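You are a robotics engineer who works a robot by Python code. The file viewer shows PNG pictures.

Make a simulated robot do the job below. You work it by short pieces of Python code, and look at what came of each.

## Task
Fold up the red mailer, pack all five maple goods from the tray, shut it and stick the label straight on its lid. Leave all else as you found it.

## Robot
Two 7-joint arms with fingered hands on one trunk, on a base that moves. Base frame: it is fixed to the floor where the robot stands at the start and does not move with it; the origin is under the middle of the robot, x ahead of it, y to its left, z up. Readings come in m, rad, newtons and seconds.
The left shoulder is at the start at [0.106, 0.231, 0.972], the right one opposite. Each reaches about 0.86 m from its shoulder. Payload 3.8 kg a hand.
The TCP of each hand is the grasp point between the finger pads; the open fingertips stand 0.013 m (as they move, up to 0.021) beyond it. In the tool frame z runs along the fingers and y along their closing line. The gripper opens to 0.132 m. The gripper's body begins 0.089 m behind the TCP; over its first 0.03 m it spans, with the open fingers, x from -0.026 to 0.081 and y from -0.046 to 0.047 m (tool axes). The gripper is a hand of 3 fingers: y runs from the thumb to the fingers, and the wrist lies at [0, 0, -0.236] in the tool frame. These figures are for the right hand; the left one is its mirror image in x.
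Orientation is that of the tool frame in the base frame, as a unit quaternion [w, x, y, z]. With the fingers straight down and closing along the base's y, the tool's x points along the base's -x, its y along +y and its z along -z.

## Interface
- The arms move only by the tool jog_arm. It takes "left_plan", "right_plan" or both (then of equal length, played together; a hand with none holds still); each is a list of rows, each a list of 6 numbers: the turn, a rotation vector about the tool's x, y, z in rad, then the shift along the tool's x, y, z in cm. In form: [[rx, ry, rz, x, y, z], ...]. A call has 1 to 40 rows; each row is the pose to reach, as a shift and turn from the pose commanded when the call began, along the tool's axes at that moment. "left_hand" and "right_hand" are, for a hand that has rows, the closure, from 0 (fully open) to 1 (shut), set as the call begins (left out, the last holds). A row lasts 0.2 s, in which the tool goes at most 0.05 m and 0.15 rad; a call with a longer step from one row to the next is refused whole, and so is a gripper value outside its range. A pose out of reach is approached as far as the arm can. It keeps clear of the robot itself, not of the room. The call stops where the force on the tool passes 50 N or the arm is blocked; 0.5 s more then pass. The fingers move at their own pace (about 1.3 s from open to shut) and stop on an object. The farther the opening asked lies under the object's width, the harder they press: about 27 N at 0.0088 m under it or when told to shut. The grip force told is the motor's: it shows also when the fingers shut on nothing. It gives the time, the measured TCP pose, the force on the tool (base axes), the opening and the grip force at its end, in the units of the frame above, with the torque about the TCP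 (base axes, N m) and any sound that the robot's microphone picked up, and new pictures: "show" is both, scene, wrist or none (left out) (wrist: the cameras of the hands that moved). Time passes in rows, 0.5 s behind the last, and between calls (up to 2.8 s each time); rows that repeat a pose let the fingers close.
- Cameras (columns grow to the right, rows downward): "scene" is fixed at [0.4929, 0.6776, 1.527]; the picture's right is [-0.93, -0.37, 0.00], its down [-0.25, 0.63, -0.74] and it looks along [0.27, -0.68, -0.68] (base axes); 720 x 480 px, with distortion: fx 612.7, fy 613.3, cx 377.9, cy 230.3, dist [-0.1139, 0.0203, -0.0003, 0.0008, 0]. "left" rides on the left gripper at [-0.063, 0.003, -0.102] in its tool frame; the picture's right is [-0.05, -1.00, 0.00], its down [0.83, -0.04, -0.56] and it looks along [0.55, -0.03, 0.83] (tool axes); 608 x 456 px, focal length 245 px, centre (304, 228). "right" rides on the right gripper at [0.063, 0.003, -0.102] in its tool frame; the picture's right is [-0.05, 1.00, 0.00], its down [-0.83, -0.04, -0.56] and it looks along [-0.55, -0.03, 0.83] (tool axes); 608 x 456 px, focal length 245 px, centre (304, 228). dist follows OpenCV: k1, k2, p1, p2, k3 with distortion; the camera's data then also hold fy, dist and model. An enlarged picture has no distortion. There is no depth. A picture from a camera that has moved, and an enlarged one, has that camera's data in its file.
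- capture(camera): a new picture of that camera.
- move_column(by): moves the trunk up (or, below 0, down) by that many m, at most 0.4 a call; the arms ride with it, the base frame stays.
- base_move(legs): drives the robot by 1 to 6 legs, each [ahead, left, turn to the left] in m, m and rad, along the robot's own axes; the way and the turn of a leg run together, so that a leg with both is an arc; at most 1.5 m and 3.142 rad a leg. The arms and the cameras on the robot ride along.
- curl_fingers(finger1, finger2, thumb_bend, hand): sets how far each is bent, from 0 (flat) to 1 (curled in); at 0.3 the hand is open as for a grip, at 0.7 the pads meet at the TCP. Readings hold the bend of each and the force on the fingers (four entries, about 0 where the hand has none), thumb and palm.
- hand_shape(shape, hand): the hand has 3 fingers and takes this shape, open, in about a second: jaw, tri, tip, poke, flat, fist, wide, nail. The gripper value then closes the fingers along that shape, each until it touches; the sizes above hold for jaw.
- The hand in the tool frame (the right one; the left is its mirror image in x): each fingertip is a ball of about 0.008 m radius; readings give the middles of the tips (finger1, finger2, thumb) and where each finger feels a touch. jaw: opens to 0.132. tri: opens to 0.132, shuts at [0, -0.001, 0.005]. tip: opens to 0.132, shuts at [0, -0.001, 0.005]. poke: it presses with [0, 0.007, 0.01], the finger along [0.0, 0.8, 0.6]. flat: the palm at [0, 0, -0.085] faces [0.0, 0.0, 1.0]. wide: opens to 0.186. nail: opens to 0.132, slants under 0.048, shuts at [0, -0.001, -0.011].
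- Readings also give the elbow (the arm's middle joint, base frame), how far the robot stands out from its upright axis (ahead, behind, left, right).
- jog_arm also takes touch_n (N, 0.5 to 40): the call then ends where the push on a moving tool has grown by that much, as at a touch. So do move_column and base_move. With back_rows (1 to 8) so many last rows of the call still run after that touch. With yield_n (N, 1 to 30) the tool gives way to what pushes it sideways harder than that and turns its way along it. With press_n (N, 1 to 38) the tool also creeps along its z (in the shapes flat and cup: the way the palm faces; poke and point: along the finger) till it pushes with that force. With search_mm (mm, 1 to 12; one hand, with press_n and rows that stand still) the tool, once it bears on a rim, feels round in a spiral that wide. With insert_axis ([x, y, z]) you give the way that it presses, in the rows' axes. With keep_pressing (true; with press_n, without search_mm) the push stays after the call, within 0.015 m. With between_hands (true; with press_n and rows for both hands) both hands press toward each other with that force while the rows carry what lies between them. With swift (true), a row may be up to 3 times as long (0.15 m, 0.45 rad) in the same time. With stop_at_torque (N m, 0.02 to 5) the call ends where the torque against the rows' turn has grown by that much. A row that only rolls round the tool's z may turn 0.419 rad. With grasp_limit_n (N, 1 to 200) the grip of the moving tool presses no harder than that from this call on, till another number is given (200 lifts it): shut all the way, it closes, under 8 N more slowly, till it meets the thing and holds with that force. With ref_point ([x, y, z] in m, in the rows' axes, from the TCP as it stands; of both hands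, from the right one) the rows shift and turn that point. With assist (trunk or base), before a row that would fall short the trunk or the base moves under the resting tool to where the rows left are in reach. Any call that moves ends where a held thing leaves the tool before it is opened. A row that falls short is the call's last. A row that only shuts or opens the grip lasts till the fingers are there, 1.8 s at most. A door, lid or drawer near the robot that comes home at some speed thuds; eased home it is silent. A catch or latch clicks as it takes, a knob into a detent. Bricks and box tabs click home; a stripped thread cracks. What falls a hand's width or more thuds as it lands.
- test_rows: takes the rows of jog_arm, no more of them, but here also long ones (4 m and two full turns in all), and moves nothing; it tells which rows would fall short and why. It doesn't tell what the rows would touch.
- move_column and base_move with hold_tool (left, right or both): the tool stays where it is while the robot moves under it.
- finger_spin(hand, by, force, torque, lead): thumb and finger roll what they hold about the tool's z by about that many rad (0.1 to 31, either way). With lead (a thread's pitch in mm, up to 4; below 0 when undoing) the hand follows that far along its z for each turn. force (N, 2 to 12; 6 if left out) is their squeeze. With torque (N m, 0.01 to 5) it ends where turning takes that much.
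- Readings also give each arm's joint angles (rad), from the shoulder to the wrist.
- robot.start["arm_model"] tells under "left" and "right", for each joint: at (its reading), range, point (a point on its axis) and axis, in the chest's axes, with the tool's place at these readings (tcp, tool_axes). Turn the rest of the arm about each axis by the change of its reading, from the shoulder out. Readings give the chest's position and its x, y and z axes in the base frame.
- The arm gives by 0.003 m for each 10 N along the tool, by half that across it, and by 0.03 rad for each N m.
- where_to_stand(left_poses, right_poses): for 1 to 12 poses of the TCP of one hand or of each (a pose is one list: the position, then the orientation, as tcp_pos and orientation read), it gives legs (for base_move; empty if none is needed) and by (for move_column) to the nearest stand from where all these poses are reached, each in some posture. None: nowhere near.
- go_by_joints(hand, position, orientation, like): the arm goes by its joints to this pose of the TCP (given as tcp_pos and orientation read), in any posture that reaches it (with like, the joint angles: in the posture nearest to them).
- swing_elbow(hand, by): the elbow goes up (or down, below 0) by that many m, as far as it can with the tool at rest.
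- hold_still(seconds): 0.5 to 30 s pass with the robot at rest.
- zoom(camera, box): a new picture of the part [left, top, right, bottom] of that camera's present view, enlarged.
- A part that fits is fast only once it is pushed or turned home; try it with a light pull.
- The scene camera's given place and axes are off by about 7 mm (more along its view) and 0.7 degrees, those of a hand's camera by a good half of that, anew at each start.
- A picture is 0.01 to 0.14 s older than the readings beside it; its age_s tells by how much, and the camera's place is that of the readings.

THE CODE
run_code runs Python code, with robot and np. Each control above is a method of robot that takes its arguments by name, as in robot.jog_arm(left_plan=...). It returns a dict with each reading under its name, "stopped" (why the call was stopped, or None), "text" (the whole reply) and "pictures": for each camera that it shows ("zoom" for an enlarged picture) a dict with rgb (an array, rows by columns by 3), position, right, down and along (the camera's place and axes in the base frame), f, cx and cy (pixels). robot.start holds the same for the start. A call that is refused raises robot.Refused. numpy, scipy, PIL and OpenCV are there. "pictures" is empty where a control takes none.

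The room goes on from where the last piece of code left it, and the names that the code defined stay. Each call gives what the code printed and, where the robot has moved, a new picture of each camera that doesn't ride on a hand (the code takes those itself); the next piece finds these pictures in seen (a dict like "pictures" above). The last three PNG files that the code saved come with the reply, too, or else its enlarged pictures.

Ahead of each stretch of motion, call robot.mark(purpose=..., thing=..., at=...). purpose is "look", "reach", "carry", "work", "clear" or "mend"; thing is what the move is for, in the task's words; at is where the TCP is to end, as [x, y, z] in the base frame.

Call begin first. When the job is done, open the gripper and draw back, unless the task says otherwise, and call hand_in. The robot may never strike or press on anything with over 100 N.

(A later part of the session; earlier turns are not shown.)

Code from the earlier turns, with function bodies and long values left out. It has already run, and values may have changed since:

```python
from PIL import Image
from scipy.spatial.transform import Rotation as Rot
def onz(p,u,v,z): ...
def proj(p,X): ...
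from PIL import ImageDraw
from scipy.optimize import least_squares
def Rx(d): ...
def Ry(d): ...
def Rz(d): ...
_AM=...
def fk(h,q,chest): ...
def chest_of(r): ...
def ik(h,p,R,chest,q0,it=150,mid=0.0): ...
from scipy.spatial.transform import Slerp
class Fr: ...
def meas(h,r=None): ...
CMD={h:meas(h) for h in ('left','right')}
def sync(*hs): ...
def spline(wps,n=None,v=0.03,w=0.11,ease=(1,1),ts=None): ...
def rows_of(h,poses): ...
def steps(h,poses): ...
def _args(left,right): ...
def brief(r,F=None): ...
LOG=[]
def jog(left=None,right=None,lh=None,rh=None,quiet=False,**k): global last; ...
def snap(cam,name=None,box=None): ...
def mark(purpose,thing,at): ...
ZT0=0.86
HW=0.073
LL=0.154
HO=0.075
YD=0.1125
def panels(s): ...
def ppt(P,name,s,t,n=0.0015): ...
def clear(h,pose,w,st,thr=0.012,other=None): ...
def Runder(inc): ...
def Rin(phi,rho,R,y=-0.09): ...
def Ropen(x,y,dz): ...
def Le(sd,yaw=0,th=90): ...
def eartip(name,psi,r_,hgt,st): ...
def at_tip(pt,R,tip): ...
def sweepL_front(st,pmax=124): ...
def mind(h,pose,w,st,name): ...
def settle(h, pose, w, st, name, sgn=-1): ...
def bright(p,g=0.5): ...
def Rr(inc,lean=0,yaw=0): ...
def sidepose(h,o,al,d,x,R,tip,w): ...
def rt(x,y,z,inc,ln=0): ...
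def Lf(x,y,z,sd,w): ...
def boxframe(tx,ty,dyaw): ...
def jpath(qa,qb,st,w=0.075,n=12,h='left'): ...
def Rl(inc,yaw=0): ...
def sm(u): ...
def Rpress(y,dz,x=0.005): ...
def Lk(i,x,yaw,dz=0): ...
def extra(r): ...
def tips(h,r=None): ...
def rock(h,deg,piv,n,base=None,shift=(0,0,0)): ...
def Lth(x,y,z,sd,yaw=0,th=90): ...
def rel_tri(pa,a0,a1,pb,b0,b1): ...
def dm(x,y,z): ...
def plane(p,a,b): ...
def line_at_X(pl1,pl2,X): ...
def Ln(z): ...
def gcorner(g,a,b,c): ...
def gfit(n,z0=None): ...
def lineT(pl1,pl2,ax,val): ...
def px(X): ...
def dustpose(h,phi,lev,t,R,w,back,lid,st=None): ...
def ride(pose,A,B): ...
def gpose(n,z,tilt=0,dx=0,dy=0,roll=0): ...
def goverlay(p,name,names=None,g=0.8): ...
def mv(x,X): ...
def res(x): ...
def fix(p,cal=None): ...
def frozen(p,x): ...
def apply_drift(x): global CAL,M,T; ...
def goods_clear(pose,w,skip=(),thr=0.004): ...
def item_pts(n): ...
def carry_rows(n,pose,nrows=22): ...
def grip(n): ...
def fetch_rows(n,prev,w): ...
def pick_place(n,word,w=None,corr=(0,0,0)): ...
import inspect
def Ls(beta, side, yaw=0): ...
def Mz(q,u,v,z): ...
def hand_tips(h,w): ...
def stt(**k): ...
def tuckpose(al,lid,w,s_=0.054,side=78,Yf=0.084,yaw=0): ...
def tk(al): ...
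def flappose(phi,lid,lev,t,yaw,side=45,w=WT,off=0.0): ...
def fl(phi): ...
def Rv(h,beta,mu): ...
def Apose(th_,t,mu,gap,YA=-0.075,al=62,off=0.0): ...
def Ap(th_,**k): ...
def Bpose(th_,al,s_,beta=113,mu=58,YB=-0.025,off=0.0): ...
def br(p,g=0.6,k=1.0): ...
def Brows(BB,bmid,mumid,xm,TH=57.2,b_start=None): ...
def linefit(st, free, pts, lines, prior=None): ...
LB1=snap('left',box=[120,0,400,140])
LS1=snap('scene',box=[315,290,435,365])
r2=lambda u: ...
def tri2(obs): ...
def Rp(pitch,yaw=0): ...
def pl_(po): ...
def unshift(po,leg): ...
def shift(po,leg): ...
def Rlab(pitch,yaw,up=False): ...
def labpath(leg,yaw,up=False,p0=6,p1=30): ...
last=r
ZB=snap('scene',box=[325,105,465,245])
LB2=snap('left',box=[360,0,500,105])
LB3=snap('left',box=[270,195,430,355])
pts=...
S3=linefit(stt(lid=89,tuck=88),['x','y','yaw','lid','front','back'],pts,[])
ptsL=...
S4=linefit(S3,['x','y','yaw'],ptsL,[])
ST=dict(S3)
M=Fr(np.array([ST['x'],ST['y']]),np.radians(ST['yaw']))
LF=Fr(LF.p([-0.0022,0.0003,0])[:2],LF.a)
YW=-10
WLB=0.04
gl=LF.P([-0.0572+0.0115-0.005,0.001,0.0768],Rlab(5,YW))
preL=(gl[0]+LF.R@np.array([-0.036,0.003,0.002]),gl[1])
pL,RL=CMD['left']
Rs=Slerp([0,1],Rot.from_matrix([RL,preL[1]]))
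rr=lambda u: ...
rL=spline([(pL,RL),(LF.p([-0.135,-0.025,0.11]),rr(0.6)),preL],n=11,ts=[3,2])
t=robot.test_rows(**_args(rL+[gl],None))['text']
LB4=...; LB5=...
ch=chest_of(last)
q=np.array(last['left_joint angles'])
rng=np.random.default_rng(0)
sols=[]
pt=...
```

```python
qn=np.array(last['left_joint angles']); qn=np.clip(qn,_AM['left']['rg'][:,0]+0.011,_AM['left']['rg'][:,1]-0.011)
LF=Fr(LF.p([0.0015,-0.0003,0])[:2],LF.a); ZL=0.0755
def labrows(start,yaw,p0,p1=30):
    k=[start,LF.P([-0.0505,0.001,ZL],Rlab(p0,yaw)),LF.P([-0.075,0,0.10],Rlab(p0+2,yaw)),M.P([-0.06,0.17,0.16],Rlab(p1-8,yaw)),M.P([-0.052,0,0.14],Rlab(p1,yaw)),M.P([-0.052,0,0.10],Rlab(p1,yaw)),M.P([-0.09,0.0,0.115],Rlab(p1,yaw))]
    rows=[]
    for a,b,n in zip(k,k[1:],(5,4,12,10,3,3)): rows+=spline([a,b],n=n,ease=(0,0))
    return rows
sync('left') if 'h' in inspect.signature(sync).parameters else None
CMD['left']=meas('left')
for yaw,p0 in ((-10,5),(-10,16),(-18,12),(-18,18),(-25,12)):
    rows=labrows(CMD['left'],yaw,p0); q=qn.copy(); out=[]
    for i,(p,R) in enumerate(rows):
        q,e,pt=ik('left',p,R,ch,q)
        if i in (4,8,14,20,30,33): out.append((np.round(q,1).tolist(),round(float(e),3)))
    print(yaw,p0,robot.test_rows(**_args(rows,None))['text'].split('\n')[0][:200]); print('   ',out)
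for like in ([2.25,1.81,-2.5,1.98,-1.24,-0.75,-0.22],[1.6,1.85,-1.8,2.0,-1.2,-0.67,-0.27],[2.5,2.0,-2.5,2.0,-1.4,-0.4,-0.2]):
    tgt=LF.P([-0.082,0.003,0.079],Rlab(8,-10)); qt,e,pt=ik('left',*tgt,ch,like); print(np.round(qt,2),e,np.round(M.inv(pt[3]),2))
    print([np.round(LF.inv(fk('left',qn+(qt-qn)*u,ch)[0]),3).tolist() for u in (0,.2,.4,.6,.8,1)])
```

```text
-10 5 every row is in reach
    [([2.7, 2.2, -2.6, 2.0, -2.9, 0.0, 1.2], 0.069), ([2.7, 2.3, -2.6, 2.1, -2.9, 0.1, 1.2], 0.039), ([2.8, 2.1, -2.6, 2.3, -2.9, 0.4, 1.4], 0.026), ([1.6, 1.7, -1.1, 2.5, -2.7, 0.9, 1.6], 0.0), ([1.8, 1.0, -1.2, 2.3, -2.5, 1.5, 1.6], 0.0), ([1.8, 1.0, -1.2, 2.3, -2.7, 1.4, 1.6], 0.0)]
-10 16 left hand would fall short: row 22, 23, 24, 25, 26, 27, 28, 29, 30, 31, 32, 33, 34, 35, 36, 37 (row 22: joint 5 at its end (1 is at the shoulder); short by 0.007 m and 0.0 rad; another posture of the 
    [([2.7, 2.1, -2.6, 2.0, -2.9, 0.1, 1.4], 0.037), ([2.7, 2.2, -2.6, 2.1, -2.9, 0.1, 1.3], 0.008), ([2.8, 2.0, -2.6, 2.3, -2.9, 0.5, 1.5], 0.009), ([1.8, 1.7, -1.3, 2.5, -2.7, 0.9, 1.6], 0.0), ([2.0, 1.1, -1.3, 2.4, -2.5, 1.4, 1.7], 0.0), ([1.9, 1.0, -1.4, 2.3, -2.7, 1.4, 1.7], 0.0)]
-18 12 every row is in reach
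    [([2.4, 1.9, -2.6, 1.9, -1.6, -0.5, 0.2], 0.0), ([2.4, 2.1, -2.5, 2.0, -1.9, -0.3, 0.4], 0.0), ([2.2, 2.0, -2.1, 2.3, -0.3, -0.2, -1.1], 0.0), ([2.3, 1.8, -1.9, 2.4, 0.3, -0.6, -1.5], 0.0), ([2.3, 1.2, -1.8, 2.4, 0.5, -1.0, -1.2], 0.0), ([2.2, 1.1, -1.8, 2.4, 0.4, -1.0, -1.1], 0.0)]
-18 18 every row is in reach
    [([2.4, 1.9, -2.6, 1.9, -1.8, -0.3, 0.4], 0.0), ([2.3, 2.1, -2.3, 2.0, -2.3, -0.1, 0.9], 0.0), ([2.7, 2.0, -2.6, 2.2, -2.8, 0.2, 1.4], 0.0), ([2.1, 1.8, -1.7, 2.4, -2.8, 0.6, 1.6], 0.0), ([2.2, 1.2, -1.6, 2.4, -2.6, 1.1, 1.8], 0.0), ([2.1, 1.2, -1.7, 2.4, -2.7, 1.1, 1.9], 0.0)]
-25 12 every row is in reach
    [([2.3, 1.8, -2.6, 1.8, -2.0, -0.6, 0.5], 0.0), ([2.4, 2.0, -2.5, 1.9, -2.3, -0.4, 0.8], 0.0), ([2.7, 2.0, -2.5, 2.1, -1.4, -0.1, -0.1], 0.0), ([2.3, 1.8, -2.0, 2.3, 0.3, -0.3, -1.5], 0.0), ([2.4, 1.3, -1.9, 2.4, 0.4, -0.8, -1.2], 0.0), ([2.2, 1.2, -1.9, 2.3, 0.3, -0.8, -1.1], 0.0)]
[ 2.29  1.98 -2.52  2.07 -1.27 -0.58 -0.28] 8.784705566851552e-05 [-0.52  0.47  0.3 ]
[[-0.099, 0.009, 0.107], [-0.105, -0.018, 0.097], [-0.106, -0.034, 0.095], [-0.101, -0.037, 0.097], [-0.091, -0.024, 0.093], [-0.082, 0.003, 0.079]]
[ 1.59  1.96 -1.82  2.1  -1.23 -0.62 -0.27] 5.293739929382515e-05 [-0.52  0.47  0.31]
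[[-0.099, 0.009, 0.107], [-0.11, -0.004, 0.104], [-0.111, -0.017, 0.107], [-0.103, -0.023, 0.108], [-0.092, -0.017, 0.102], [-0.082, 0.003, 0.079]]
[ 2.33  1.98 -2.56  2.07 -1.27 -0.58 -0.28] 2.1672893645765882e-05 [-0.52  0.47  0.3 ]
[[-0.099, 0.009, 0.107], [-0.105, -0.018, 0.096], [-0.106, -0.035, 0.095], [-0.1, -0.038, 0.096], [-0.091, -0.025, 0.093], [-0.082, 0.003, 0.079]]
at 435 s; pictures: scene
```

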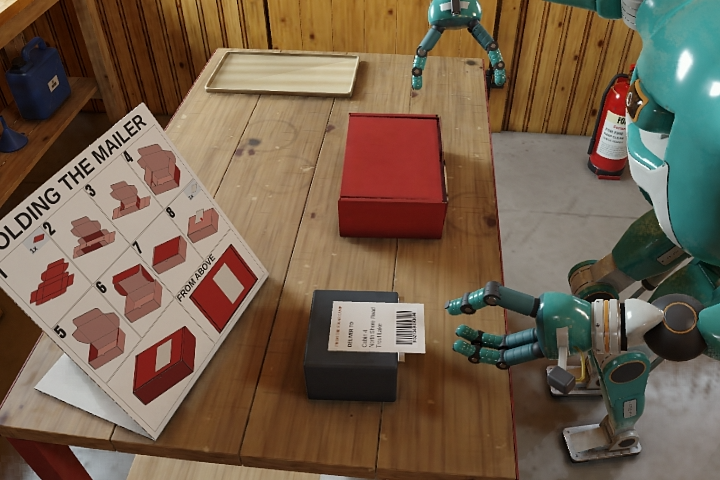

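```python
YW=-10
tgt=LF.P([-0.083,0.004,0.079],Rlab(8,YW)); qt,e,pt=ik('left',*tgt,ch,[1.7,1.85,-1.9,2.0,-1.2,-0.67,-0.27])
rows=labrows(tgt,YW,5); q=qt.copy()
for i,(p,R) in enumerate(rows):
    q,e,pt=ik('left',p,R,ch,q)
    if i in (4,8,11,14,17,20,25,30,33,36): print(i,np.round(q,2),round(float(e),3),np.round(M.inv(pt[3]),2),np.round(ch[1].T@(pt[5]-ch[0]),2))
mark('mend','label (left arm at its joint limits)',tgt[0])
qq=Rot.from_matrix(tgt[1]).as_quat()
try:
    r=robot.go_by_joints(hand='left',position=[float(x) for x in tgt[0]],orientation=[float(qq[3]),*map(float,qq[:3])],like=[float(x) for x in qt]); last=r; LOG.append(r)
    CMD['left']=tgt; brief(r); print(r['chest position'],np.round(LF.inv(meas('left')[0]),4))
    LB4=snap('left'); q_=fix(LB4); im=Image.fromarray(np.asarray(LB4['rgb'])); d=ImageDraw.Draw(im)
    d.line([tuple(u) for u in proj(q_,np.array([LF.p([a*0.0572,b*0.0381,ZL]) for a,b in ((1,1),(1,-1),(-1,-1),(-1,1),(1,1))]))],fill=(255,0,255)); im.save('l1.png')
    LB6=snap('left','l2.png',box=[200,30,420,260])
except robot.Refused as ex: print(ex)
```

```text
4 [ 1.69  1.85 -1.92  2.   -1.22 -0.68 -0.27] 0.0 [-0.48  0.47  0.3 ] [0.35 0.47 0.02]
8 [ 1.72  1.98 -1.89  2.11 -1.19 -0.57 -0.29] 0.0 [-0.52  0.47  0.31] [0.31 0.47 0.04]
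11 [ 1.78  1.98 -1.82  2.25 -0.77 -0.5  -0.68] 0.0 [-0.52  0.46  0.31] [0.3  0.42 0.06]
14 [ 1.84  1.95 -1.74  2.37 -0.28 -0.54 -1.09] 0.0 [-0.51  0.46  0.31] [0.29 0.37 0.09]
17 [ 1.93  1.86 -1.68  2.45  0.11 -0.68 -1.36] 0.0 [-0.48  0.46  0.32] [0.28 0.32 0.12]
20 [ 2.05  1.74 -1.63  2.48  0.38 -0.85 -1.48] 0.0 [-0.44  0.45  0.32] [0.26 0.27 0.15]
25 [ 2.11  1.42 -1.6   2.47  0.5  -1.13 -1.4 ] 0.0 [-0.35  0.4   0.33] [0.27 0.19 0.15]
30 [ 2.17  1.1  -1.56  2.35  0.62 -1.3  -1.32] 0.0 [-0.27  0.33  0.33] [0.27 0.1  0.16]
33 [ 2.08  1.06 -1.61  2.35  0.49 -1.31 -1.26] 0.0 [-0.26  0.33  0.3 ] [0.28 0.1  0.12]
36 [ 2.12  1.07 -1.59  2.48  0.54 -1.42 -1.22] 0.0 [-0.27  0.33  0.32] [0.24 0.11 0.12]
t 439.8 stopped: None []
  left at [-0.0679  0.3663  0.0826] z [ 0.95 -0.21 -0.22] off cmd mm [1.6 0.5 3.6] F [1.2 0.1 2.9] T [0.13 0.4  0.03] w 0.0409 g 0.1 q [ 2.8   2.33 -2.57  2.1  -2.88  0.06  1.18]
  right at [-0.112  -0.1113  0.1517] z [-0.08  0.62 -0.78] off cmd mm [ 0.7 -0.5  0.9] F [-0.2 -0.6  1.5] T [-0.04 -0.01 -0.07] w 0.124 g 0.0 q [ 1.76  1.17 -0.72  1.88  2.02 -1.38 -1.85]
[0.2783, -0.3752, 1.0566] [-0.0814  0.0045  0.0826]
at 440 s; pictures: scene, l1.png, l2.png
```

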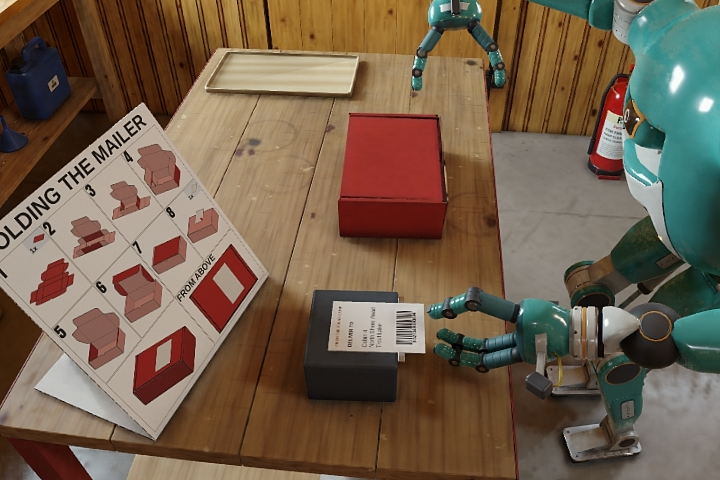

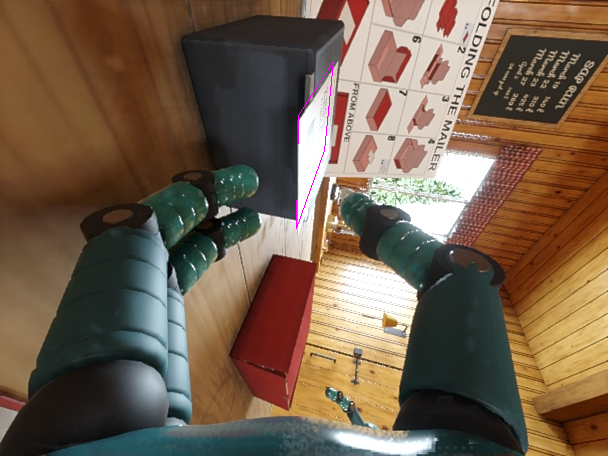

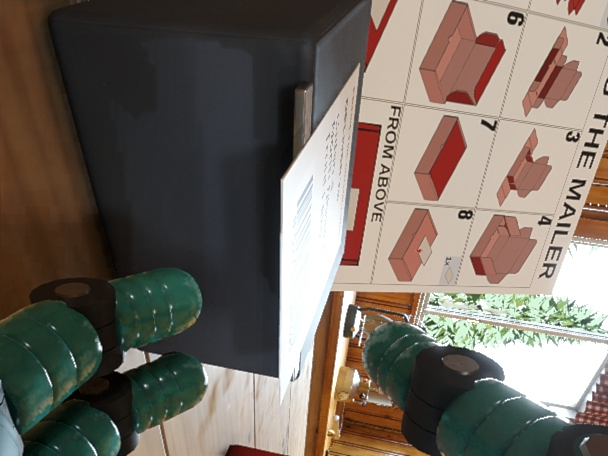

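```python
ch=chest_of(last); qn=np.clip(np.array(last['left_joint angles']),_AM['left']['rg'][:,0]+0.011,_AM['left']['rg'][:,1]-0.011)
for nm,obs in (('nearR',[(LB1,99,209),(LB2,119,287),(LB5,269,362),(LB6,281,402)]),('nearL',[(LS1,661,395),(LB5,260,153),(LB6,282,178)]),('farL',[(LS1,78,378),(LB5,349,58),(LB6,359,62)])):
    X,e=tri2(obs); print(nm,np.round(LF.inv(X),4),e)
print(np.round(LF.R.T@meas('left')[1],3))
for yaw,p0 in ((-13,14),(-17,14),(-20,12),(-20,16),(-24,12)):
    rows=labrows(meas('left'),yaw,p0); q=qn.copy(); print(yaw,p0)
    CMD['left']=meas('left'); print('  ',robot.test_rows(**_args(rows,None))['text'].split('\n')[0][:250])
    for i,(p,R) in enumerate(rows):
        q,e,pt=ik('left',p,R,ch,q)
        if i in (1,4,8,14,20,25,30,33,36): print('    ',i,np.round(q,2),round(float(e),3),round(np.linalg.norm(pt[5]-pt[1]),3))
```

```text
nearR [-0.059  -0.0383  0.0765] [np.float64(0.9), np.float64(1.0), np.float64(0.8), np.float64(1.2)]
nearL [-0.0554  0.0367  0.0743] [np.float64(1.3), np.float64(0.5), np.float64(1.7)]
farL [0.0594 0.0381 0.0771] [np.float64(1.3), np.float64(1.4), np.float64(1.7)]
[[-0.205 -0.215  0.955]
 [-0.978  0.024 -0.205]
 [ 0.021 -0.976 -0.215]]
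-13 14
   every row is in reach
     1 [ 2.78  2.26 -2.56  2.06 -2.85  0.05  1.21] 0.007 0.369
     4 [ 2.76  2.17 -2.56  2.02 -2.85  0.03  1.29] 0.016 0.381
     8 [ 2.54  2.21 -2.32  2.1  -2.8   0.04  1.28] 0.0 0.36
     14 [ 2.57  2.09 -2.21  2.35 -2.72  0.4   1.36] 0.0 0.296
     20 [ 2.68  1.82 -2.15  2.47 -2.65  0.73  1.58] 0.0 0.26
     25 [ 2.66  1.47 -2.07  2.48 -2.61  0.93  1.86] 0.0 0.259
     30 [ 2.66  1.14 -1.97  2.38 -2.47  1.05  2.01] 0.0 0.287
     33 [ 2.56  1.09 -1.99  2.39 -2.61  1.1   2.09] 0.0 0.283
     36 [ 2.89  0.98 -2.27  2.5  -2.62  1.04  2.37] 0.0 0.252
-17 14
   every row is in reach
     1 [ 2.77  2.25 -2.56  2.04 -2.85 -0.    1.22] 0.006 0.375
     4 [ 2.64  2.07 -2.56  1.95 -1.89 -0.2   0.37] 0.0 0.397
     8 [ 2.24  2.15 -2.1   2.05 -2.22 -0.12  0.76] 0.0 0.372
     14 [ 2.89  2.18 -2.48  2.28 -2.38  0.34  0.95] 0.0 0.312
     20 [ 2.96  1.84 -2.47  2.43 -2.66  0.59  1.56] 0.0 0.272
     25 [ 2.85  1.46 -2.32  2.46 -2.72  0.77  1.96] 0.0 0.265
     30 [ 2.81  1.13 -2.18  2.38 -2.58  0.88  2.14] 0.0 0.287
     33 [ 2.68  1.09 -2.17  2.39 -2.72  0.95  2.22] 0.0 0.283
     36 [ 2.96  0.98 -2.4   2.5  -2.76  0.93  2.48] 0.001 0.252
-20 12
   every row is in reach
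     1 [ 2.76  2.25 -2.56  2.03 -2.85 -0.04  1.21] 0.008 0.379
     4 [ 2.58  2.03 -2.55  1.9  -2.03 -0.32  0.52] 0.0 0.408
     8 [ 2.32  2.14 -2.19  2.01 -2.41 -0.22  0.91] 0.0 0.384
     14 [ 2.68  2.14 -2.33  2.26 -2.41  0.2   1.  ] 0.0 0.319
     20 [ 2.92  1.88 -2.43  2.41 -2.61  0.5   1.48] 0.0 0.279
     25 [ 2.82  1.51 -2.3   2.44 -2.73  0.69  1.92] 0.0 0.268
     30 [ 2.77  1.18 -2.16  2.38 -2.62  0.82  2.11] 0.0 0.287
     33 [ 2.64  1.14 -2.15  2.39 -2.77  0.89  2.19] 0.0 0.283
     36 [ 2.96  1.02 -2.44  2.5  -2.85  0.87  2.5 ] 0.001 0.252
-20 16
   every row is in reach
     1 [ 2.72  2.21 -2.56  2.02 -2.04 -0.06  0.43] 0.0 0.38
     4 [ 2.42  2.03 -2.36  1.92 -2.22 -0.25  0.75] 0.0 0.405
     8 [ 2.11  2.13 -1.96  2.01 -2.62 -0.2   1.21] 0.0 0.383
     14 [ 2.13  2.08 -1.81  2.27 -2.59  0.15  1.29] 0.0 0.316
     20 [ 2.25  1.9  -1.71  2.43 -2.54  0.52  1.43] 0.0 0.273
     25 [ 2.28  1.6  -1.66  2.46 -2.54  0.8   1.63] 0.0 0.265
     30 [ 2.33  1.28 -1.62  2.39 -2.48  1.01  1.77] 0.0 0.284
     33 [ 2.22  1.24 -1.65  2.4  -2.63  1.03  1.84] 0.0 0.281
     36 [ 2.96  1.02 -2.44  2.5  -2.85  0.87  2.5 ] 0.001 0.252
-24 12
   every row is in reach
     1 [ 2.75  2.24 -2.56  2.   -2.85 -0.09  1.22] 0.007 0.384
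     4 [ 2.56  2.   -2.56  1.84 -2.24 -0.42  0.74] 0.0 0.423
     8 [ 2.37  2.13 -2.24  1.94 -2.64 -0.32  1.14] 0.0 0.4
     14 [ 2.22  2.08 -1.94  2.22 -2.67  0.03  1.31] 0.0 0.329
     20 [ 2.23  1.92 -1.72  2.39 -2.47  0.39  1.35] 0.0 0.284
     25 [ 2.26  1.64 -1.67  2.43 -2.54  0.68  1.59] 0.0 0.271
     30 [ 2.3   1.33 -1.62  2.38 -2.5   0.9   1.74] 0.0 0.286
     33 [ 2.19  1.29 -1.64  2.39 -2.66  0.92  1.81] 0.0 0.283
     36 [ 2.81  1.18 -2.29  2.5  -2.85  0.83  2.31] 0.002 0.252
at 440 s; pictures: scene
```

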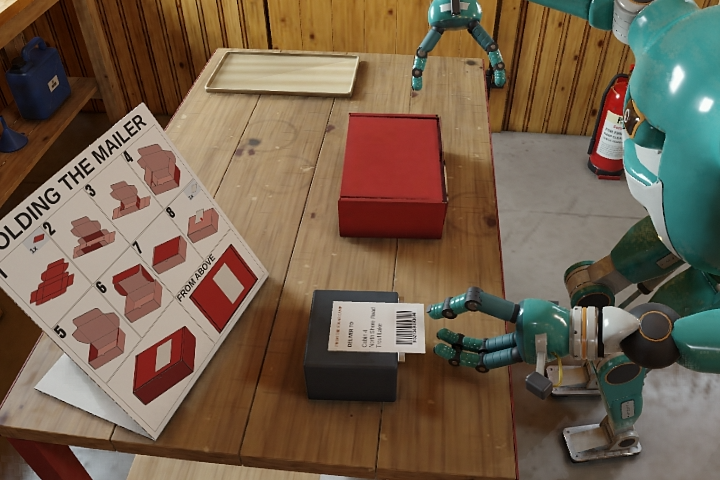

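```python
YW=-20; P0=15; ZL=0.0757
Rg=LF.R@Rlab(P0,YW); gl=(LF.p([-0.0572+0.012,0.0,ZL])-Rg[:,2]*0.0047,Rg)
CMD['left']=tgt
pL,RL=meas('left')
rL=spline([(pL,RL),(LF.p([-0.071,0.005,0.080]),LF.R@Rlab(P0,YW+1)),gl],n=6,ts=[2,3],ease=(0,1))+[gl]
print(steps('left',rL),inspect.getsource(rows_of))
```

```text
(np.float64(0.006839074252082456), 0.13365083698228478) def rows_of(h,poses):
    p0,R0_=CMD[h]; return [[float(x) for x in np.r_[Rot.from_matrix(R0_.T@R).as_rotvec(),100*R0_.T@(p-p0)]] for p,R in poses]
at 440 s; pictures: none, as the robot has not moved
```

```python
t=robot.test_rows(left_plan=[[0,0,0,0,0,0]])['text']; print(t)
for nm,po in (('cmd',tgt),('meas',meas('left'))): print(nm,[np.round(po[0]+po[1]@np.array(x),3).tolist() for x in last['left_fingertips']])
t=robot.test_rows(left_plan=[[0,0,0,0,0,-10]])['text']; print(t)
for nm,po in (('cmd',tgt),('meas',meas('left'))): print(nm,[np.round(po[0]+po[1]@(np.array(x)+[0,0,-0.1]),3).tolist() for x in last['left_fingertips']])
t=robot.test_rows(right_plan=[[0,0,0,0,0,0]])['text']; print(t)
for nm,po in (('cmd',CMD['right']),('meas',meas('right'))): print(nm,[np.round(po[0]+po[1]@np.array(x),3).tolist() for x in last['right_fingertips']])
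```

```text
every row is in reach
left fingertips at the last pose, as now bent (base frame): [[0.576, 0.221, 0.91], [0.58, 0.197, 0.911], [0.584, 0.211, 0.967]]
cmd [[0.575, 0.221, 0.91], [0.58, 0.197, 0.91], [0.584, 0.212, 0.967]]
meas [[0.574, 0.222, 0.913], [0.579, 0.198, 0.914], [0.588, 0.213, 0.97]]
every row is in reach
left fingertips at the last pose, as now bent (base frame): [[0.478, 0.205, 0.924], [0.482, 0.181, 0.925], [0.486, 0.195, 0.981]]
cmd [[0.477, 0.205, 0.923], [0.482, 0.182, 0.924], [0.486, 0.196, 0.981]]
meas [[0.478, 0.21, 0.935], [0.482, 0.186, 0.935], [0.491, 0.201, 0.992]]
every row is in reach
right fingertips at the last pose, as now bent (base frame): [[0.629, -0.285, 1.008], [0.624, -0.266, 1.022], [0.759, -0.229, 1.001]]
cmd [[0.629, -0.285, 1.007], [0.624, -0.266, 1.02], [0.759, -0.229, 1.0]]
meas [[0.63, -0.285, 1.008], [0.625, -0.266, 1.021], [0.759, -0.229, 1.001]]
at 440 s; pictures: scene
```

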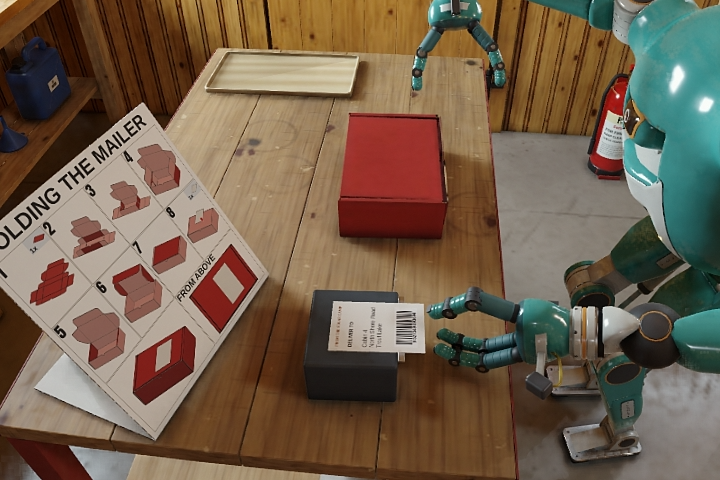

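```python
t=robot.test_rows(**_args(rL,None))['text']; print(t[:30])
mark('reach','label',gl[0])
r=jog(rL,None); print(r['chest position'],r['left_finger forces'])
p,R=meas('left'); print([np.round(LF.inv(p+R@np.array(x)),4).tolist() for x in r['left_fingertips']], np.round(Rot.from_matrix(gl[1].T@R).as_rotvec(),3))
LB7=snap('left','l1.png',box=[200,70,420,300]); snap('scene','s1.png',box=[370,280,490,380])
```

```text
every row is in reach
left fin
t 442.0 stopped: None []
  left at [-0.0362  0.3625  0.0772] z [ 0.91 -0.34 -0.24] off cmd mm [-0.2 -0.9  0.4] F [-0.1  0.   0.6] T [ 0.01 -0.   -0.02] w 0.041 g 0.0 q [ 1.39  2.02 -1.36  1.94 -1.92 -0.34  0.57]
  right at [-0.1108 -0.1118  0.1503] z [-0.09  0.62 -0.78] off cmd mm [ 1.9 -0.9 -0.5] F [-0.2 -0.3  0.2] T [0.   0.01 0.02] w 0.124 g 0.0 q [ 1.81  1.2  -0.75  1.87  2.05 -1.37 -1.86]
  >> ["left joints allow a turn about the tool's z of: [3.491, -2.443]", 'stops so far: 1']
[0.2788, -0.3741, 1.0489] [0.1, 0.1, 0.1, 0.0, 0.1, 0.0]
[[-0.0489, 0.011, 0.0474], [-0.056, -0.0121, 0.0495], [-0.0385, 0.0, 0.1042]] [ 0.  0. -0.]
at 442 s; pictures: scene, l1.png, s1.png
```

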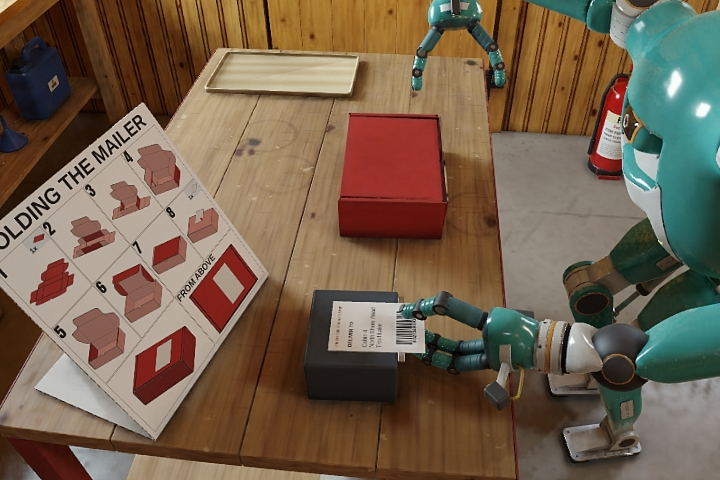

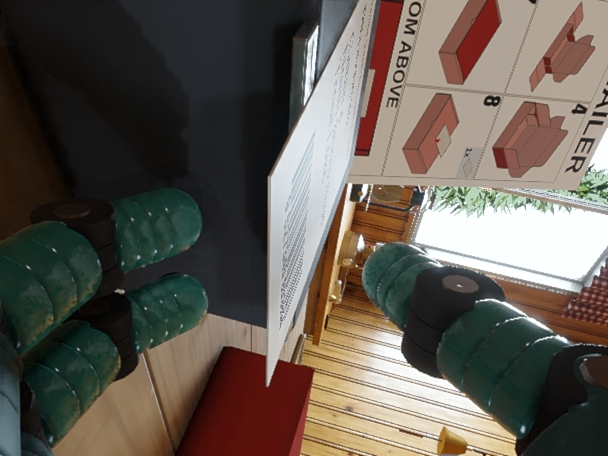

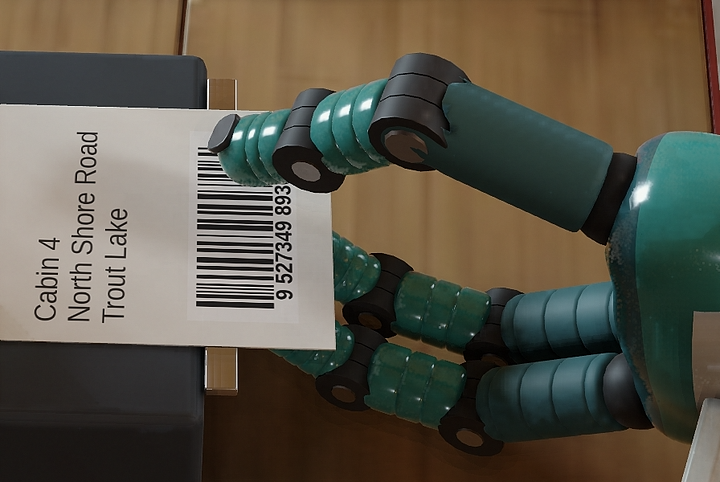

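```python
for nm,obs in (('nearR',[(LB6,281,402),(LB7,268,386),(LB1,99,209)]),('nearL',[(LB6,282,178),(LB7,268,177),(LS1,661,395)])):
    X,e=tri2(obs); print(nm,np.round(LF.inv(X),4),e)
P0=8; Rg=LF.R@Rlab(P0,YW); gl2=(LF.p([-0.0572+0.012,0.0,ZL])-Rg[:,2]*0.0047,Rg)
rL=[gl2]*6
t=robot.test_rows(**_args(rL,None))['text']; print(t[:30])
r=jog(rL,None,lh=1.0,grasp_limit_n=10); print(r['left_finger forces'],r.get('left_touch'))
p,R=meas('left'); print([np.round(LF.inv(p+R@np.array(x)),4).tolist() for x in r['left_fingertips']])
LB8=snap('left','l1.png',box=[200,70,420,300]); snap('scene','s1.png',box=[310,280,490,380])
```

```text
nearR [-0.0598 -0.0396  0.0765] [np.float64(0.8), np.float64(2.0), np.float64(1.4)]
nearL [-0.0563  0.0354  0.0742] [np.float64(1.5), np.float64(2.5), np.float64(2.5)]
every row is in reach
left fin
t 443.6 stopped: None []
  left at [-0.0362  0.3635  0.0759] z [ 0.93 -0.34 -0.13] off cmd mm [-0.2  0.1 -0.4] F [ 0.2 -0.5 -0.7] T [ 0.02  0.   -0.01] w 0.0081 g 0.0 q [ 1.38  1.99 -1.44  1.94 -1.74 -0.51  0.32]
  right at [-0.1109 -0.1116  0.1504] z [-0.09  0.62 -0.78] off cmd mm [ 1.9 -0.8 -0.4] F [ 0.  -1.4  0.3] T [-0.02  0.01 -0.01] w 0.124 g 0.0 q [ 1.82  1.2  -0.75  1.87  2.05 -1.37 -1.86]
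  >> ["left joints allow a turn about the tool's z of: [3.316, -2.618]", 'stops so far: 1']
[0.1, 0.1, 0.0, 0.0, 0.1, 0.1] None
[[-0.0428, 0.012, 0.0628], [-0.051, -0.0114, 0.0647], [-0.0447, 0.0004, 0.0871]]
at 444 s; pictures: scene, l1.png, s1.png
```

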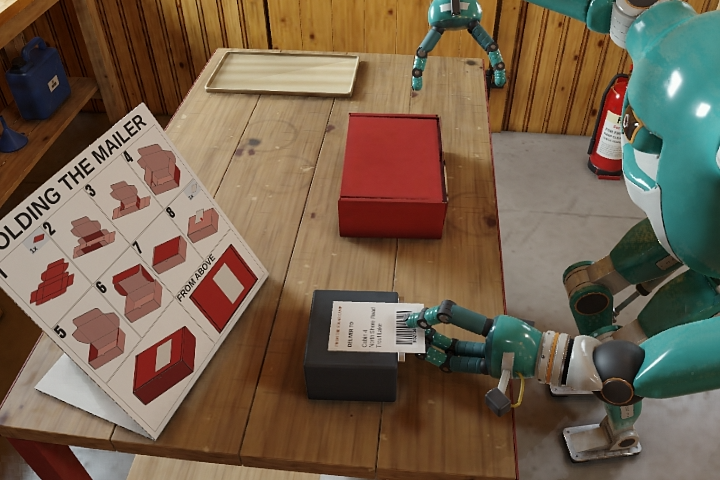

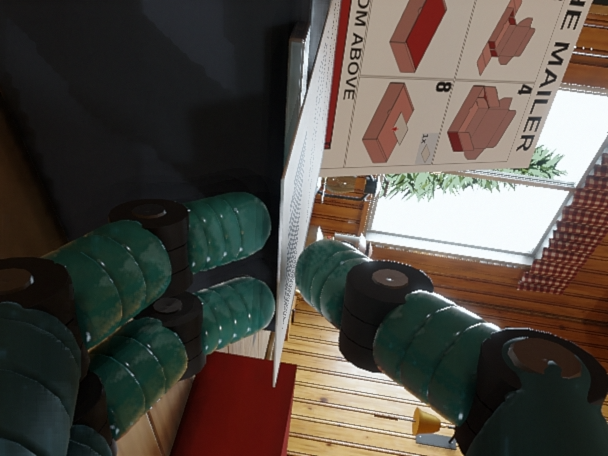

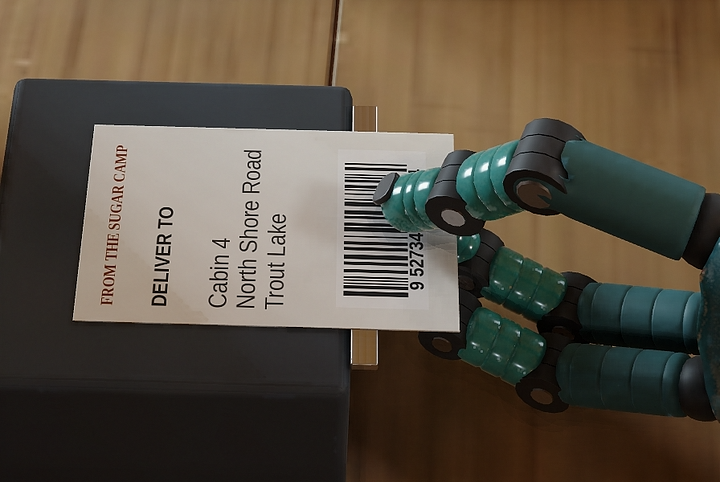

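```python
r=jog([CMD['left']],None,lh=1.0); print(r['left_finger forces'],r.get('left_touch'))
p,R=meas('left'); print([np.round(LF.inv(p+R@np.array(x)),4).tolist() for x in r['left_fingertips']])
LB8=snap('left','l1.png',box=[200,70,420,300]); snap('scene','s1.png',box=[310,280,490,380])
```

```text
t 444.4 stopped: None []
  left at [-0.0361  0.3634  0.0758] z [ 0.93 -0.34 -0.13] off cmd mm [ 0.   0.1 -0.5] F [ 1.3 -0.6  0.1] T [ 0.   -0.02  0.02] w 0.0001 g 10.1 q [ 1.38  1.99 -1.44  1.94 -1.74 -0.51  0.32]
  right at [-0.1107 -0.1117  0.1503] z [-0.09  0.62 -0.78] off cmd mm [ 2.  -0.8 -0.5] F [-0.1 -0.3 -0.4] T [-0.   -0.03 -0.01] w 0.124 g 0.0 q [ 1.82  1.2  -0.75  1.87  2.05 -1.37 -1.86]
  >> ["left joints allow a turn about the tool's z of: [3.316, -2.618]", 'stops so far: 1']
[1.6, 3.4, 0.0, 0.1, 5.1, 0.1] [[-0.0114, -0.0014, 0.0029], [0.0122, -0.0003, 0.0043], [-0.0002, -0.0017, 0.0045]]
[[-0.0425, 0.0114, 0.0688], [-0.0503, -0.0114, 0.0698], [-0.0439, 0.0003, 0.0836]]
at 444 s; pictures: scene, l1.png, s1.png
```

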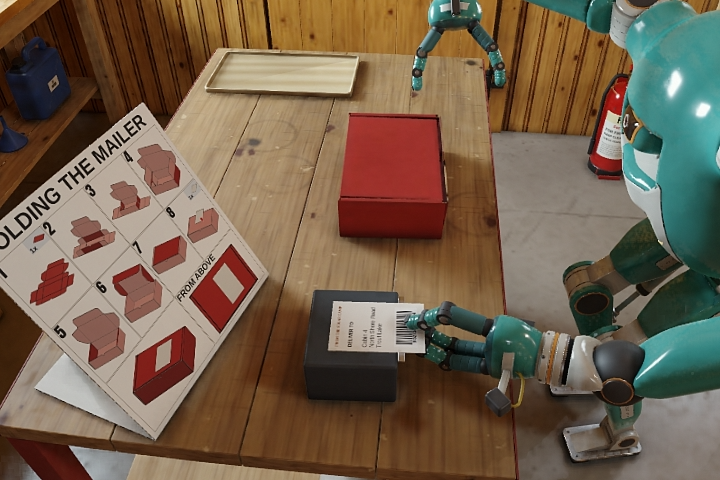

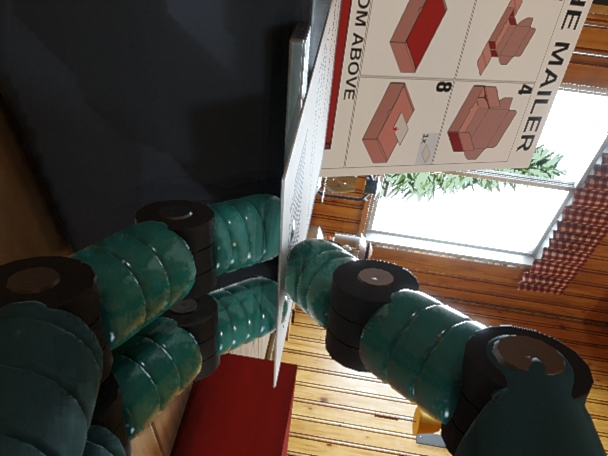

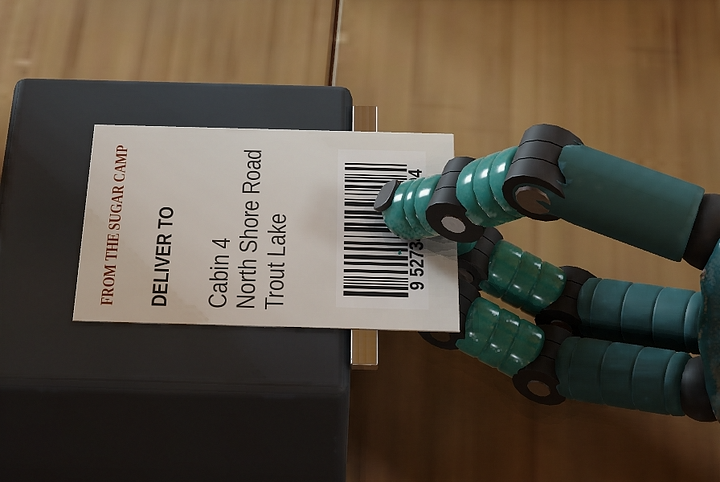

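```python
p0_,R0_=CMD['left']
rL=[(p0_+LF.R@np.array(d),R0_) for d in ((-0.003,0,0.001),(-0.007,0,0.003),(-0.012,0,0.007),(-0.016,0,0.012),(-0.019,0,0.018),(-0.021,0,0.025))]
t=robot.test_rows(**_args(rL,None))['text']; print(t[:30])
mark('carry','label',M.p([-0.05,0,0.10]))
r=jog(rL,None,touch_n=6); print(r['left_finger forces'],r.get('left_touch'))
LB9=snap('left','l1.png'); snap('scene','s1.png',box=[310,260,490,380])
```

```text
every row is in reach
left fin
t 446.2 stopped: None []
  left at [-0.0573  0.3629  0.101 ] z [ 0.93 -0.34 -0.13] off cmd mm [-0.2 -0.5 -0.3] F [-0.7  0.9 -1. ] T [ 0.02 -0.02 -0.01] w 0.0001 g 9.8 q [ 1.38  2.08 -1.41  2.01 -1.76 -0.5   0.37]
  right at [-0.1109 -0.1117  0.1504] z [-0.09  0.62 -0.78] off cmd mm [ 1.8 -0.8 -0.4] F [-0.6  0.5 -0.6] T [-0.02  0.03  0.  ] w 0.124 g 0.1 q [ 1.82  1.2  -0.75  1.87  2.05 -1.37 -1.86]
  >> ["left joints allow a turn about the tool's z of: [3.316, -2.618]", 'stops so far: 1']
[3.7, 4.1, 0.0, 0.0, 7.8, 0.1] [[-0.0124, -0.0003, 0.0038], [0.0125, 0.0, 0.0045], [-0.0003, -0.001, 0.0037]]
at 446 s; pictures: scene, l1.png, s1.png
```

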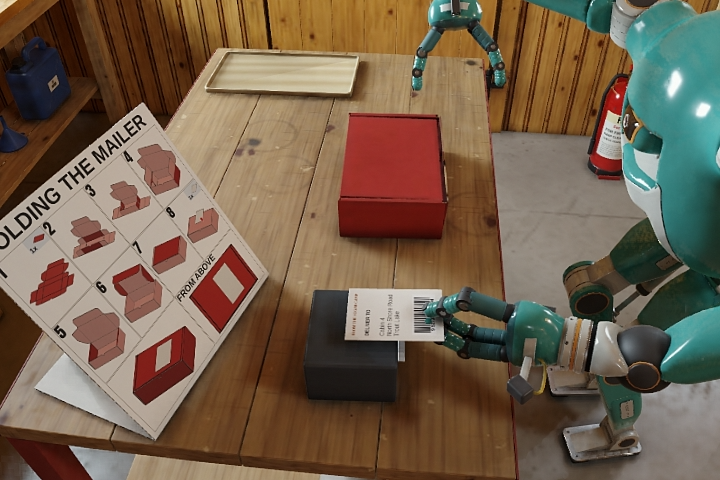

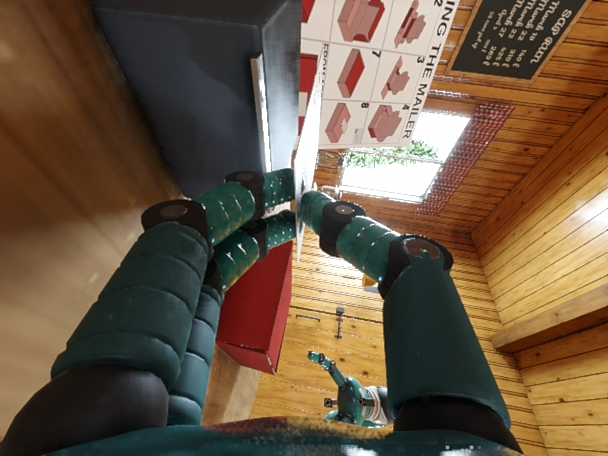

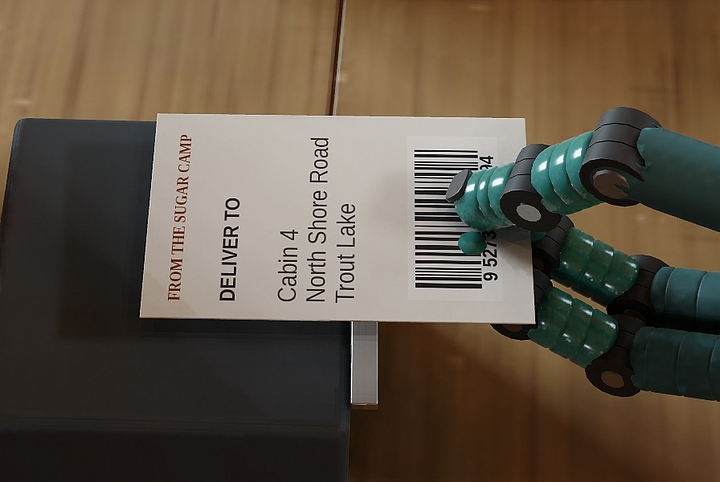

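```python
LS2=snap('scene',box=[330,275,460,355]); Image.fromarray(np.asarray(LS2['rgb'])).save('s1.png')
LB10=snap('left',box=[200,40,400,280]); Image.fromarray(np.asarray(LB10['rgb'])).save('l1.png')
```

```text
at 446 s; pictures: s1.png, l1.png
```

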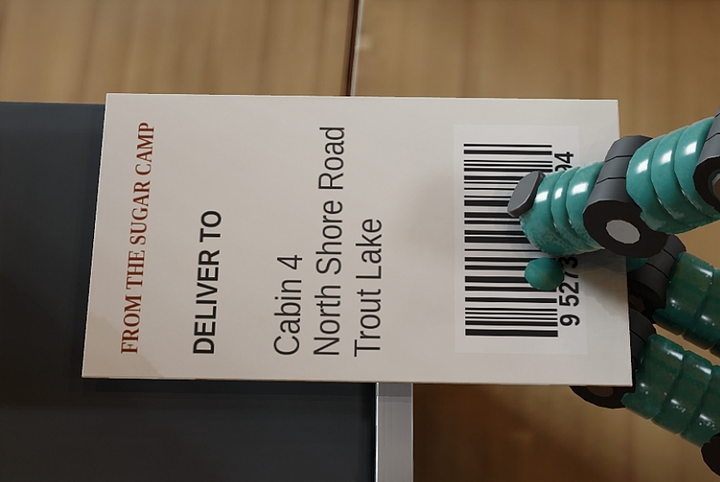

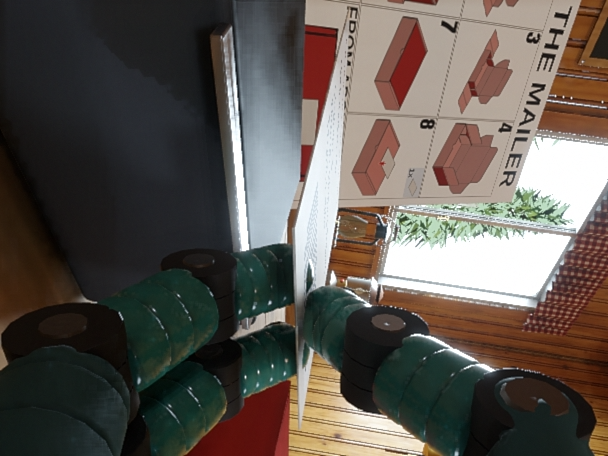

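```python
LCN={'fR':(0.0572,-0.0381,0),'nR':(-0.0572,-0.0381,0),'nL':(-0.0572,0.0381,0),'fL':(0.0572,0.0381,0)}
def labfit(obs,F,x0,wts=None):
    def pose(x): return F.p(x[:3]),F.R@Rz(x[5])@Ry(x[4])@Rx(x[3])
    def res(x):
        c,R=pose(x); out=[]
        for p,u,v,k in obs:
            q=fix(p); X=c+R@np.array(LCN[k]); out+=list((proj(q,X)[0]-[u,v])/p['f']*np.linalg.norm(X-q['position'])*1000)
        return np.array(out)
    r=least_squares(res,x0,x_scale=[.001,.001,.001,1,1,1]); print('centre',np.round(r.x[:3],4),'roll,pitch,yaw',np.round(r.x[3:],1),'res',np.round(r.fun,1)); return pose(r.x)
print('rest'); labfit([(LS1,112,83,'fR'),(LS1,652,97,'nR'),(LS1,661,395,'nL'),(LS1,78,378,'fL'),(LB7,268,386,'nR'),(LB7,268,177,'nL'),(LB6,359,62,'fL')],LF,[0,0,0.076,0,0,0])
print('held'); lp=labfit([(LS2,106,93,'fR'),(LS2,617,99,'nR'),(LS2,632,385,'nL'),(LS2,82,376,'fL'),(LB10,301,430,'nR'),(LB10,291,211,'nL'),(LB10,349,8,'fL')],LF,[-0.02,0,0.1,0,0,0])
pm,Rm=meas('left'); LH=(Rm.T@(lp[0]-pm),Rm.T@lp[1]); print(np.round(LH[0],4),np.round(LH[1],3))
print('pinch in label',np.round(lp[1].T@(pm+Rm@np.array([0,0,0.0045])-lp[0]),4))
```

```text
rest
centre [ 0.0005 -0.0007  0.0761] roll,pitch,yaw [ 0.  -1.9  1.2] res [ 0.6 -1.4  0.4 -1.1  2.4 -1.7  2.8 -1.4  0.  -5.5  0.3 -2.5 -1.4 -0.1]
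held
centre [-0.0194 -0.0023  0.0978] roll,pitch,yaw [-3.1  1.2 -0.6] res [ 1.4 -1.   0.8 -0.5  0.5 -0.7  1.2 -1.  -0.4 -4.3  0.1  0.1 -0.8 -0.5]
[-0.0144 -0.004   0.0494] [[-0.331 -0.944 -0.009]
 [-0.118  0.051 -0.992]
 [ 0.936 -0.327 -0.128]]
pinch in label [-0.0473  0.0013  0.0017]
at 446 s; pictures: none, as the robot has not moved
```

```python
def ZLID(x): return float(M.inv(ppt(panels(ST),'lid',0.077-x,0,-0.0015))[2])
print(ZLID(0.057),ZLID(0),ZLID(-0.057),np.round(M.inv(ppt(panels(ST),'lid',LL/2,0,-0.0015)),4))
def laypose(sig,dz=0.0,dx=0.0,dy=0.0,dyaw=0.0,LH_=None):
    lh=LH if LH_ is None else LH_
    Rl_=M.R@Rz(dyaw)@Ry(sig); c=M.p([0.0572+dx,dy,ZLID(0.057)+0.0005+dz])-Rl_@np.array([0.0572,0,0])
    Rh=Rl_@lh[1].T; return (c-Rh@lh[0],Rh)
for sg in (15,17,19,21):
    po=laypose(sg); print(sg,np.round(M.inv(po[0]),4),np.round(M.R.T@po[1][:,2],2),clear('left',po,0.0005,ST,0.012),clear('left',po,0.012,ST,0.012))
def tack(x,dz=0.0,y=0.0,beta=104,mu=56):
    R=M.R@Rv('right',beta,mu); tp=[np.array([0.012,0.008,0.005]),np.array([-0.012,0.008,0.005]),np.array([0,-0.009,0.004])]
    f=min(tp,key=lambda t_:(R@t_)[2]); return (M.p([x,y,ZLID(x)+0.0085+dz])-R@f,R)
print(clear('right',tack(0.047,0.003),0.0,ST,0.012,other=(laypose(19),0.0005)))
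r=robot.move_column(by=0.07); last=r; LOG.append(r); print(r['stopped'],r['chest position'],r['left_finger forces'])
for h in ('left','right'): CMD[h]=(CMD[h][0]+np.array([0,0,0.07]),CMD[h][1])
brief(r)
for h in ('left','right'):
    print(robot.test_rows(**{h+'_plan':[[0]*6]})['text']); print([np.round(CMD[h][0]+CMD[h][1]@np.array(x),3).tolist() for x in last[h+'_fingertips']])
```

```text
0.07687660068619628 0.07523529405705132 0.07359398742790646 [-0.0002  0.      0.0752]
15 [-0.0472  0.0027  0.1077] [ 0.87 -0.33 -0.37] [('front', 'f1_m', 3), ('lid', 'f1_m', 5), ('tuck', 'f1_m', 7)] [('front', 'f1_m', 0), ('lid', 'f1_m', 2), ('tuck', 'f1_m', 4)]
17 [-0.0461  0.0027  0.1113] [ 0.86 -0.33 -0.4 ] [('front', 'f1_m', 8), ('lid', 'f1_m', 10), ('tuck', 'f1_m', 11)] [('front', 'f1_m', 5), ('lid', 'f1_m', 7), ('tuck', 'f1_m', 8)]
19 [-0.0449  0.0027  0.1149] [ 0.84 -0.33 -0.43] [] [('front', 'f1_m', 10), ('lid', 'f1_m', 12)]
21 [-0.0435  0.0027  0.1184] [ 0.83 -0.33 -0.46] [] []
[('lid', 'f1_tip', 6)]
None [0.2603, -0.3818, 1.122] [3.6, 4.0, 0.1, 0.1, 7.8, 0.0]
t 447.7 stopped: None []
  left at [-0.0569  0.3636  0.1695] z [ 0.93 -0.35 -0.13] off cmd mm [ 0.2  0.2 -1.8] F [-0.4 -0.3 -0.4] T [-0.01  0.03 -0.05] w 0.0001 g 9.9 q [ 0.76  1.98 -0.91  1.93 -1.74 -0.49  0.38]
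  right at [-0.1118 -0.1116  0.2203] z [-0.09  0.62 -0.78] off cmd mm [ 0.9 -0.7 -0.5] F [-1.1 -1.   1.1] T [0.03 0.03 0.03] w 0.124 g 0.0 q [ 1.49  0.89 -0.4   1.78  1.81 -1.66 -1.82]
every row is in reach
left fingertips at the last pose, as now bent (base frame): [[0.592, 0.223, 1.024], [0.593, 0.199, 1.025], [0.593, 0.211, 1.038]]
[[0.592, 0.223, 1.024], [0.593, 0.198, 1.025], [0.593, 0.211, 1.038]]
every row is in reach
right fingertips at the last pose, as now bent (base frame): [[0.629, -0.285, 1.078], [0.624, -0.266, 1.092], [0.759, -0.229, 1.071]]
[[0.629, -0.285, 1.077], [0.624, -0.266, 1.09], [0.759, -0.229, 1.07]]
at 448 s; pictures: scene
```

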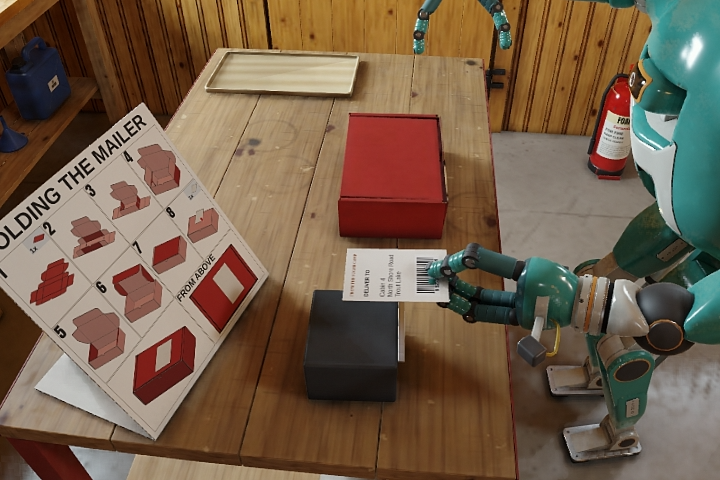

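```python
ch=chest_of(last); SG=17
hov=laypose(SG,dz=0.012); pL,RL=CMD['left']
Rs=Slerp([0,1],Rot.from_matrix([RL,hov[1]])); rr=lambda u: Rs([u]).as_matrix()[0]
rL=spline([(pL,RL),(M.p([-0.046,0.22,0.165]),rr(0.1)),(M.p([-0.044,0.07,0.148]),rr(0.6)),hov],n=17,ts=[4.6,4.6,2.8])
q=np.array(last['left_joint angles'])
for i,(p,R) in enumerate(rL):
    q,e,pt=ik('left',p,R,ch,q)
    if i%2==0: print(i,np.round(q,2),round(float(e),3),round(np.linalg.norm(pt[5]-pt[1]),3),'far end z',round(M.inv(p+R@(LH[0]+LH[1]@np.array([0.0572,0,0])))[2],3))
hr=tack(0.047,0.045,-0.03); pR,RR=CMD['right']
rR=[(pR,RR)]*3+spline([(pR,RR),hr],n=14)
print(steps('left',rL),steps('right',rR),clear('right',hr,0.0,ST,0.012,other=(hov,0.0005)))
print(robot.test_rows(**_args(rL+[laypose(SG)],rR+[tack(0.047,0.003)]))['text'][:300])
```

```text
0 [ 0.78  1.98 -0.91  1.96 -1.67 -0.47  0.31] 0.0 0.395 far end z 0.167
2 [ 0.81  1.94 -0.88  2.05 -1.41 -0.4   0.03] 0.0 0.372 far end z 0.165
4 [ 0.87  1.86 -0.85  2.17 -0.88 -0.36 -0.55] 0.0 0.342 far end z 0.161
6 [ 1.04  1.74 -0.94  2.27 -0.39 -0.45 -1.07] 0.0 0.316 far end z 0.156
8 [ 1.23  1.6  -1.06  2.34 -0.05 -0.63 -1.4 ] 0.0 0.296 far end z 0.146
10 [ 1.36  1.42 -1.12  2.38  0.11 -0.84 -1.55] 0.0 0.288 far end z 0.133
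12 [ 1.45  1.26 -1.16  2.37  0.2  -1.01 -1.61] 0.0 0.29 far end z 0.117
14 [ 1.5   1.14 -1.19  2.34  0.26 -1.1  -1.62] 0.0 0.298 far end z 0.099
16 [ 1.52  1.09 -1.2   2.32  0.28 -1.14 -1.63] 0.0 0.302 far end z 0.089
(np.float64(0.029508891044054596), 0.03381911496604875) (np.float64(0.017542375355971546), 0.031180170246511568) []
every row is in reach
left fingertips at the last pose, as now bent (base frame): [[0.72, -0.114, 0.963], [0.721, -0.138, 0.965], [0.724, -0.125, 0.976]]
right fingertips at the last pose, as now bent (base frame): [[0.752, -0.118, 0.934], [0.742, -0.099, 0.946], [0.876, -0.064, 0.975]]
at 448 s; pictures: scene
```

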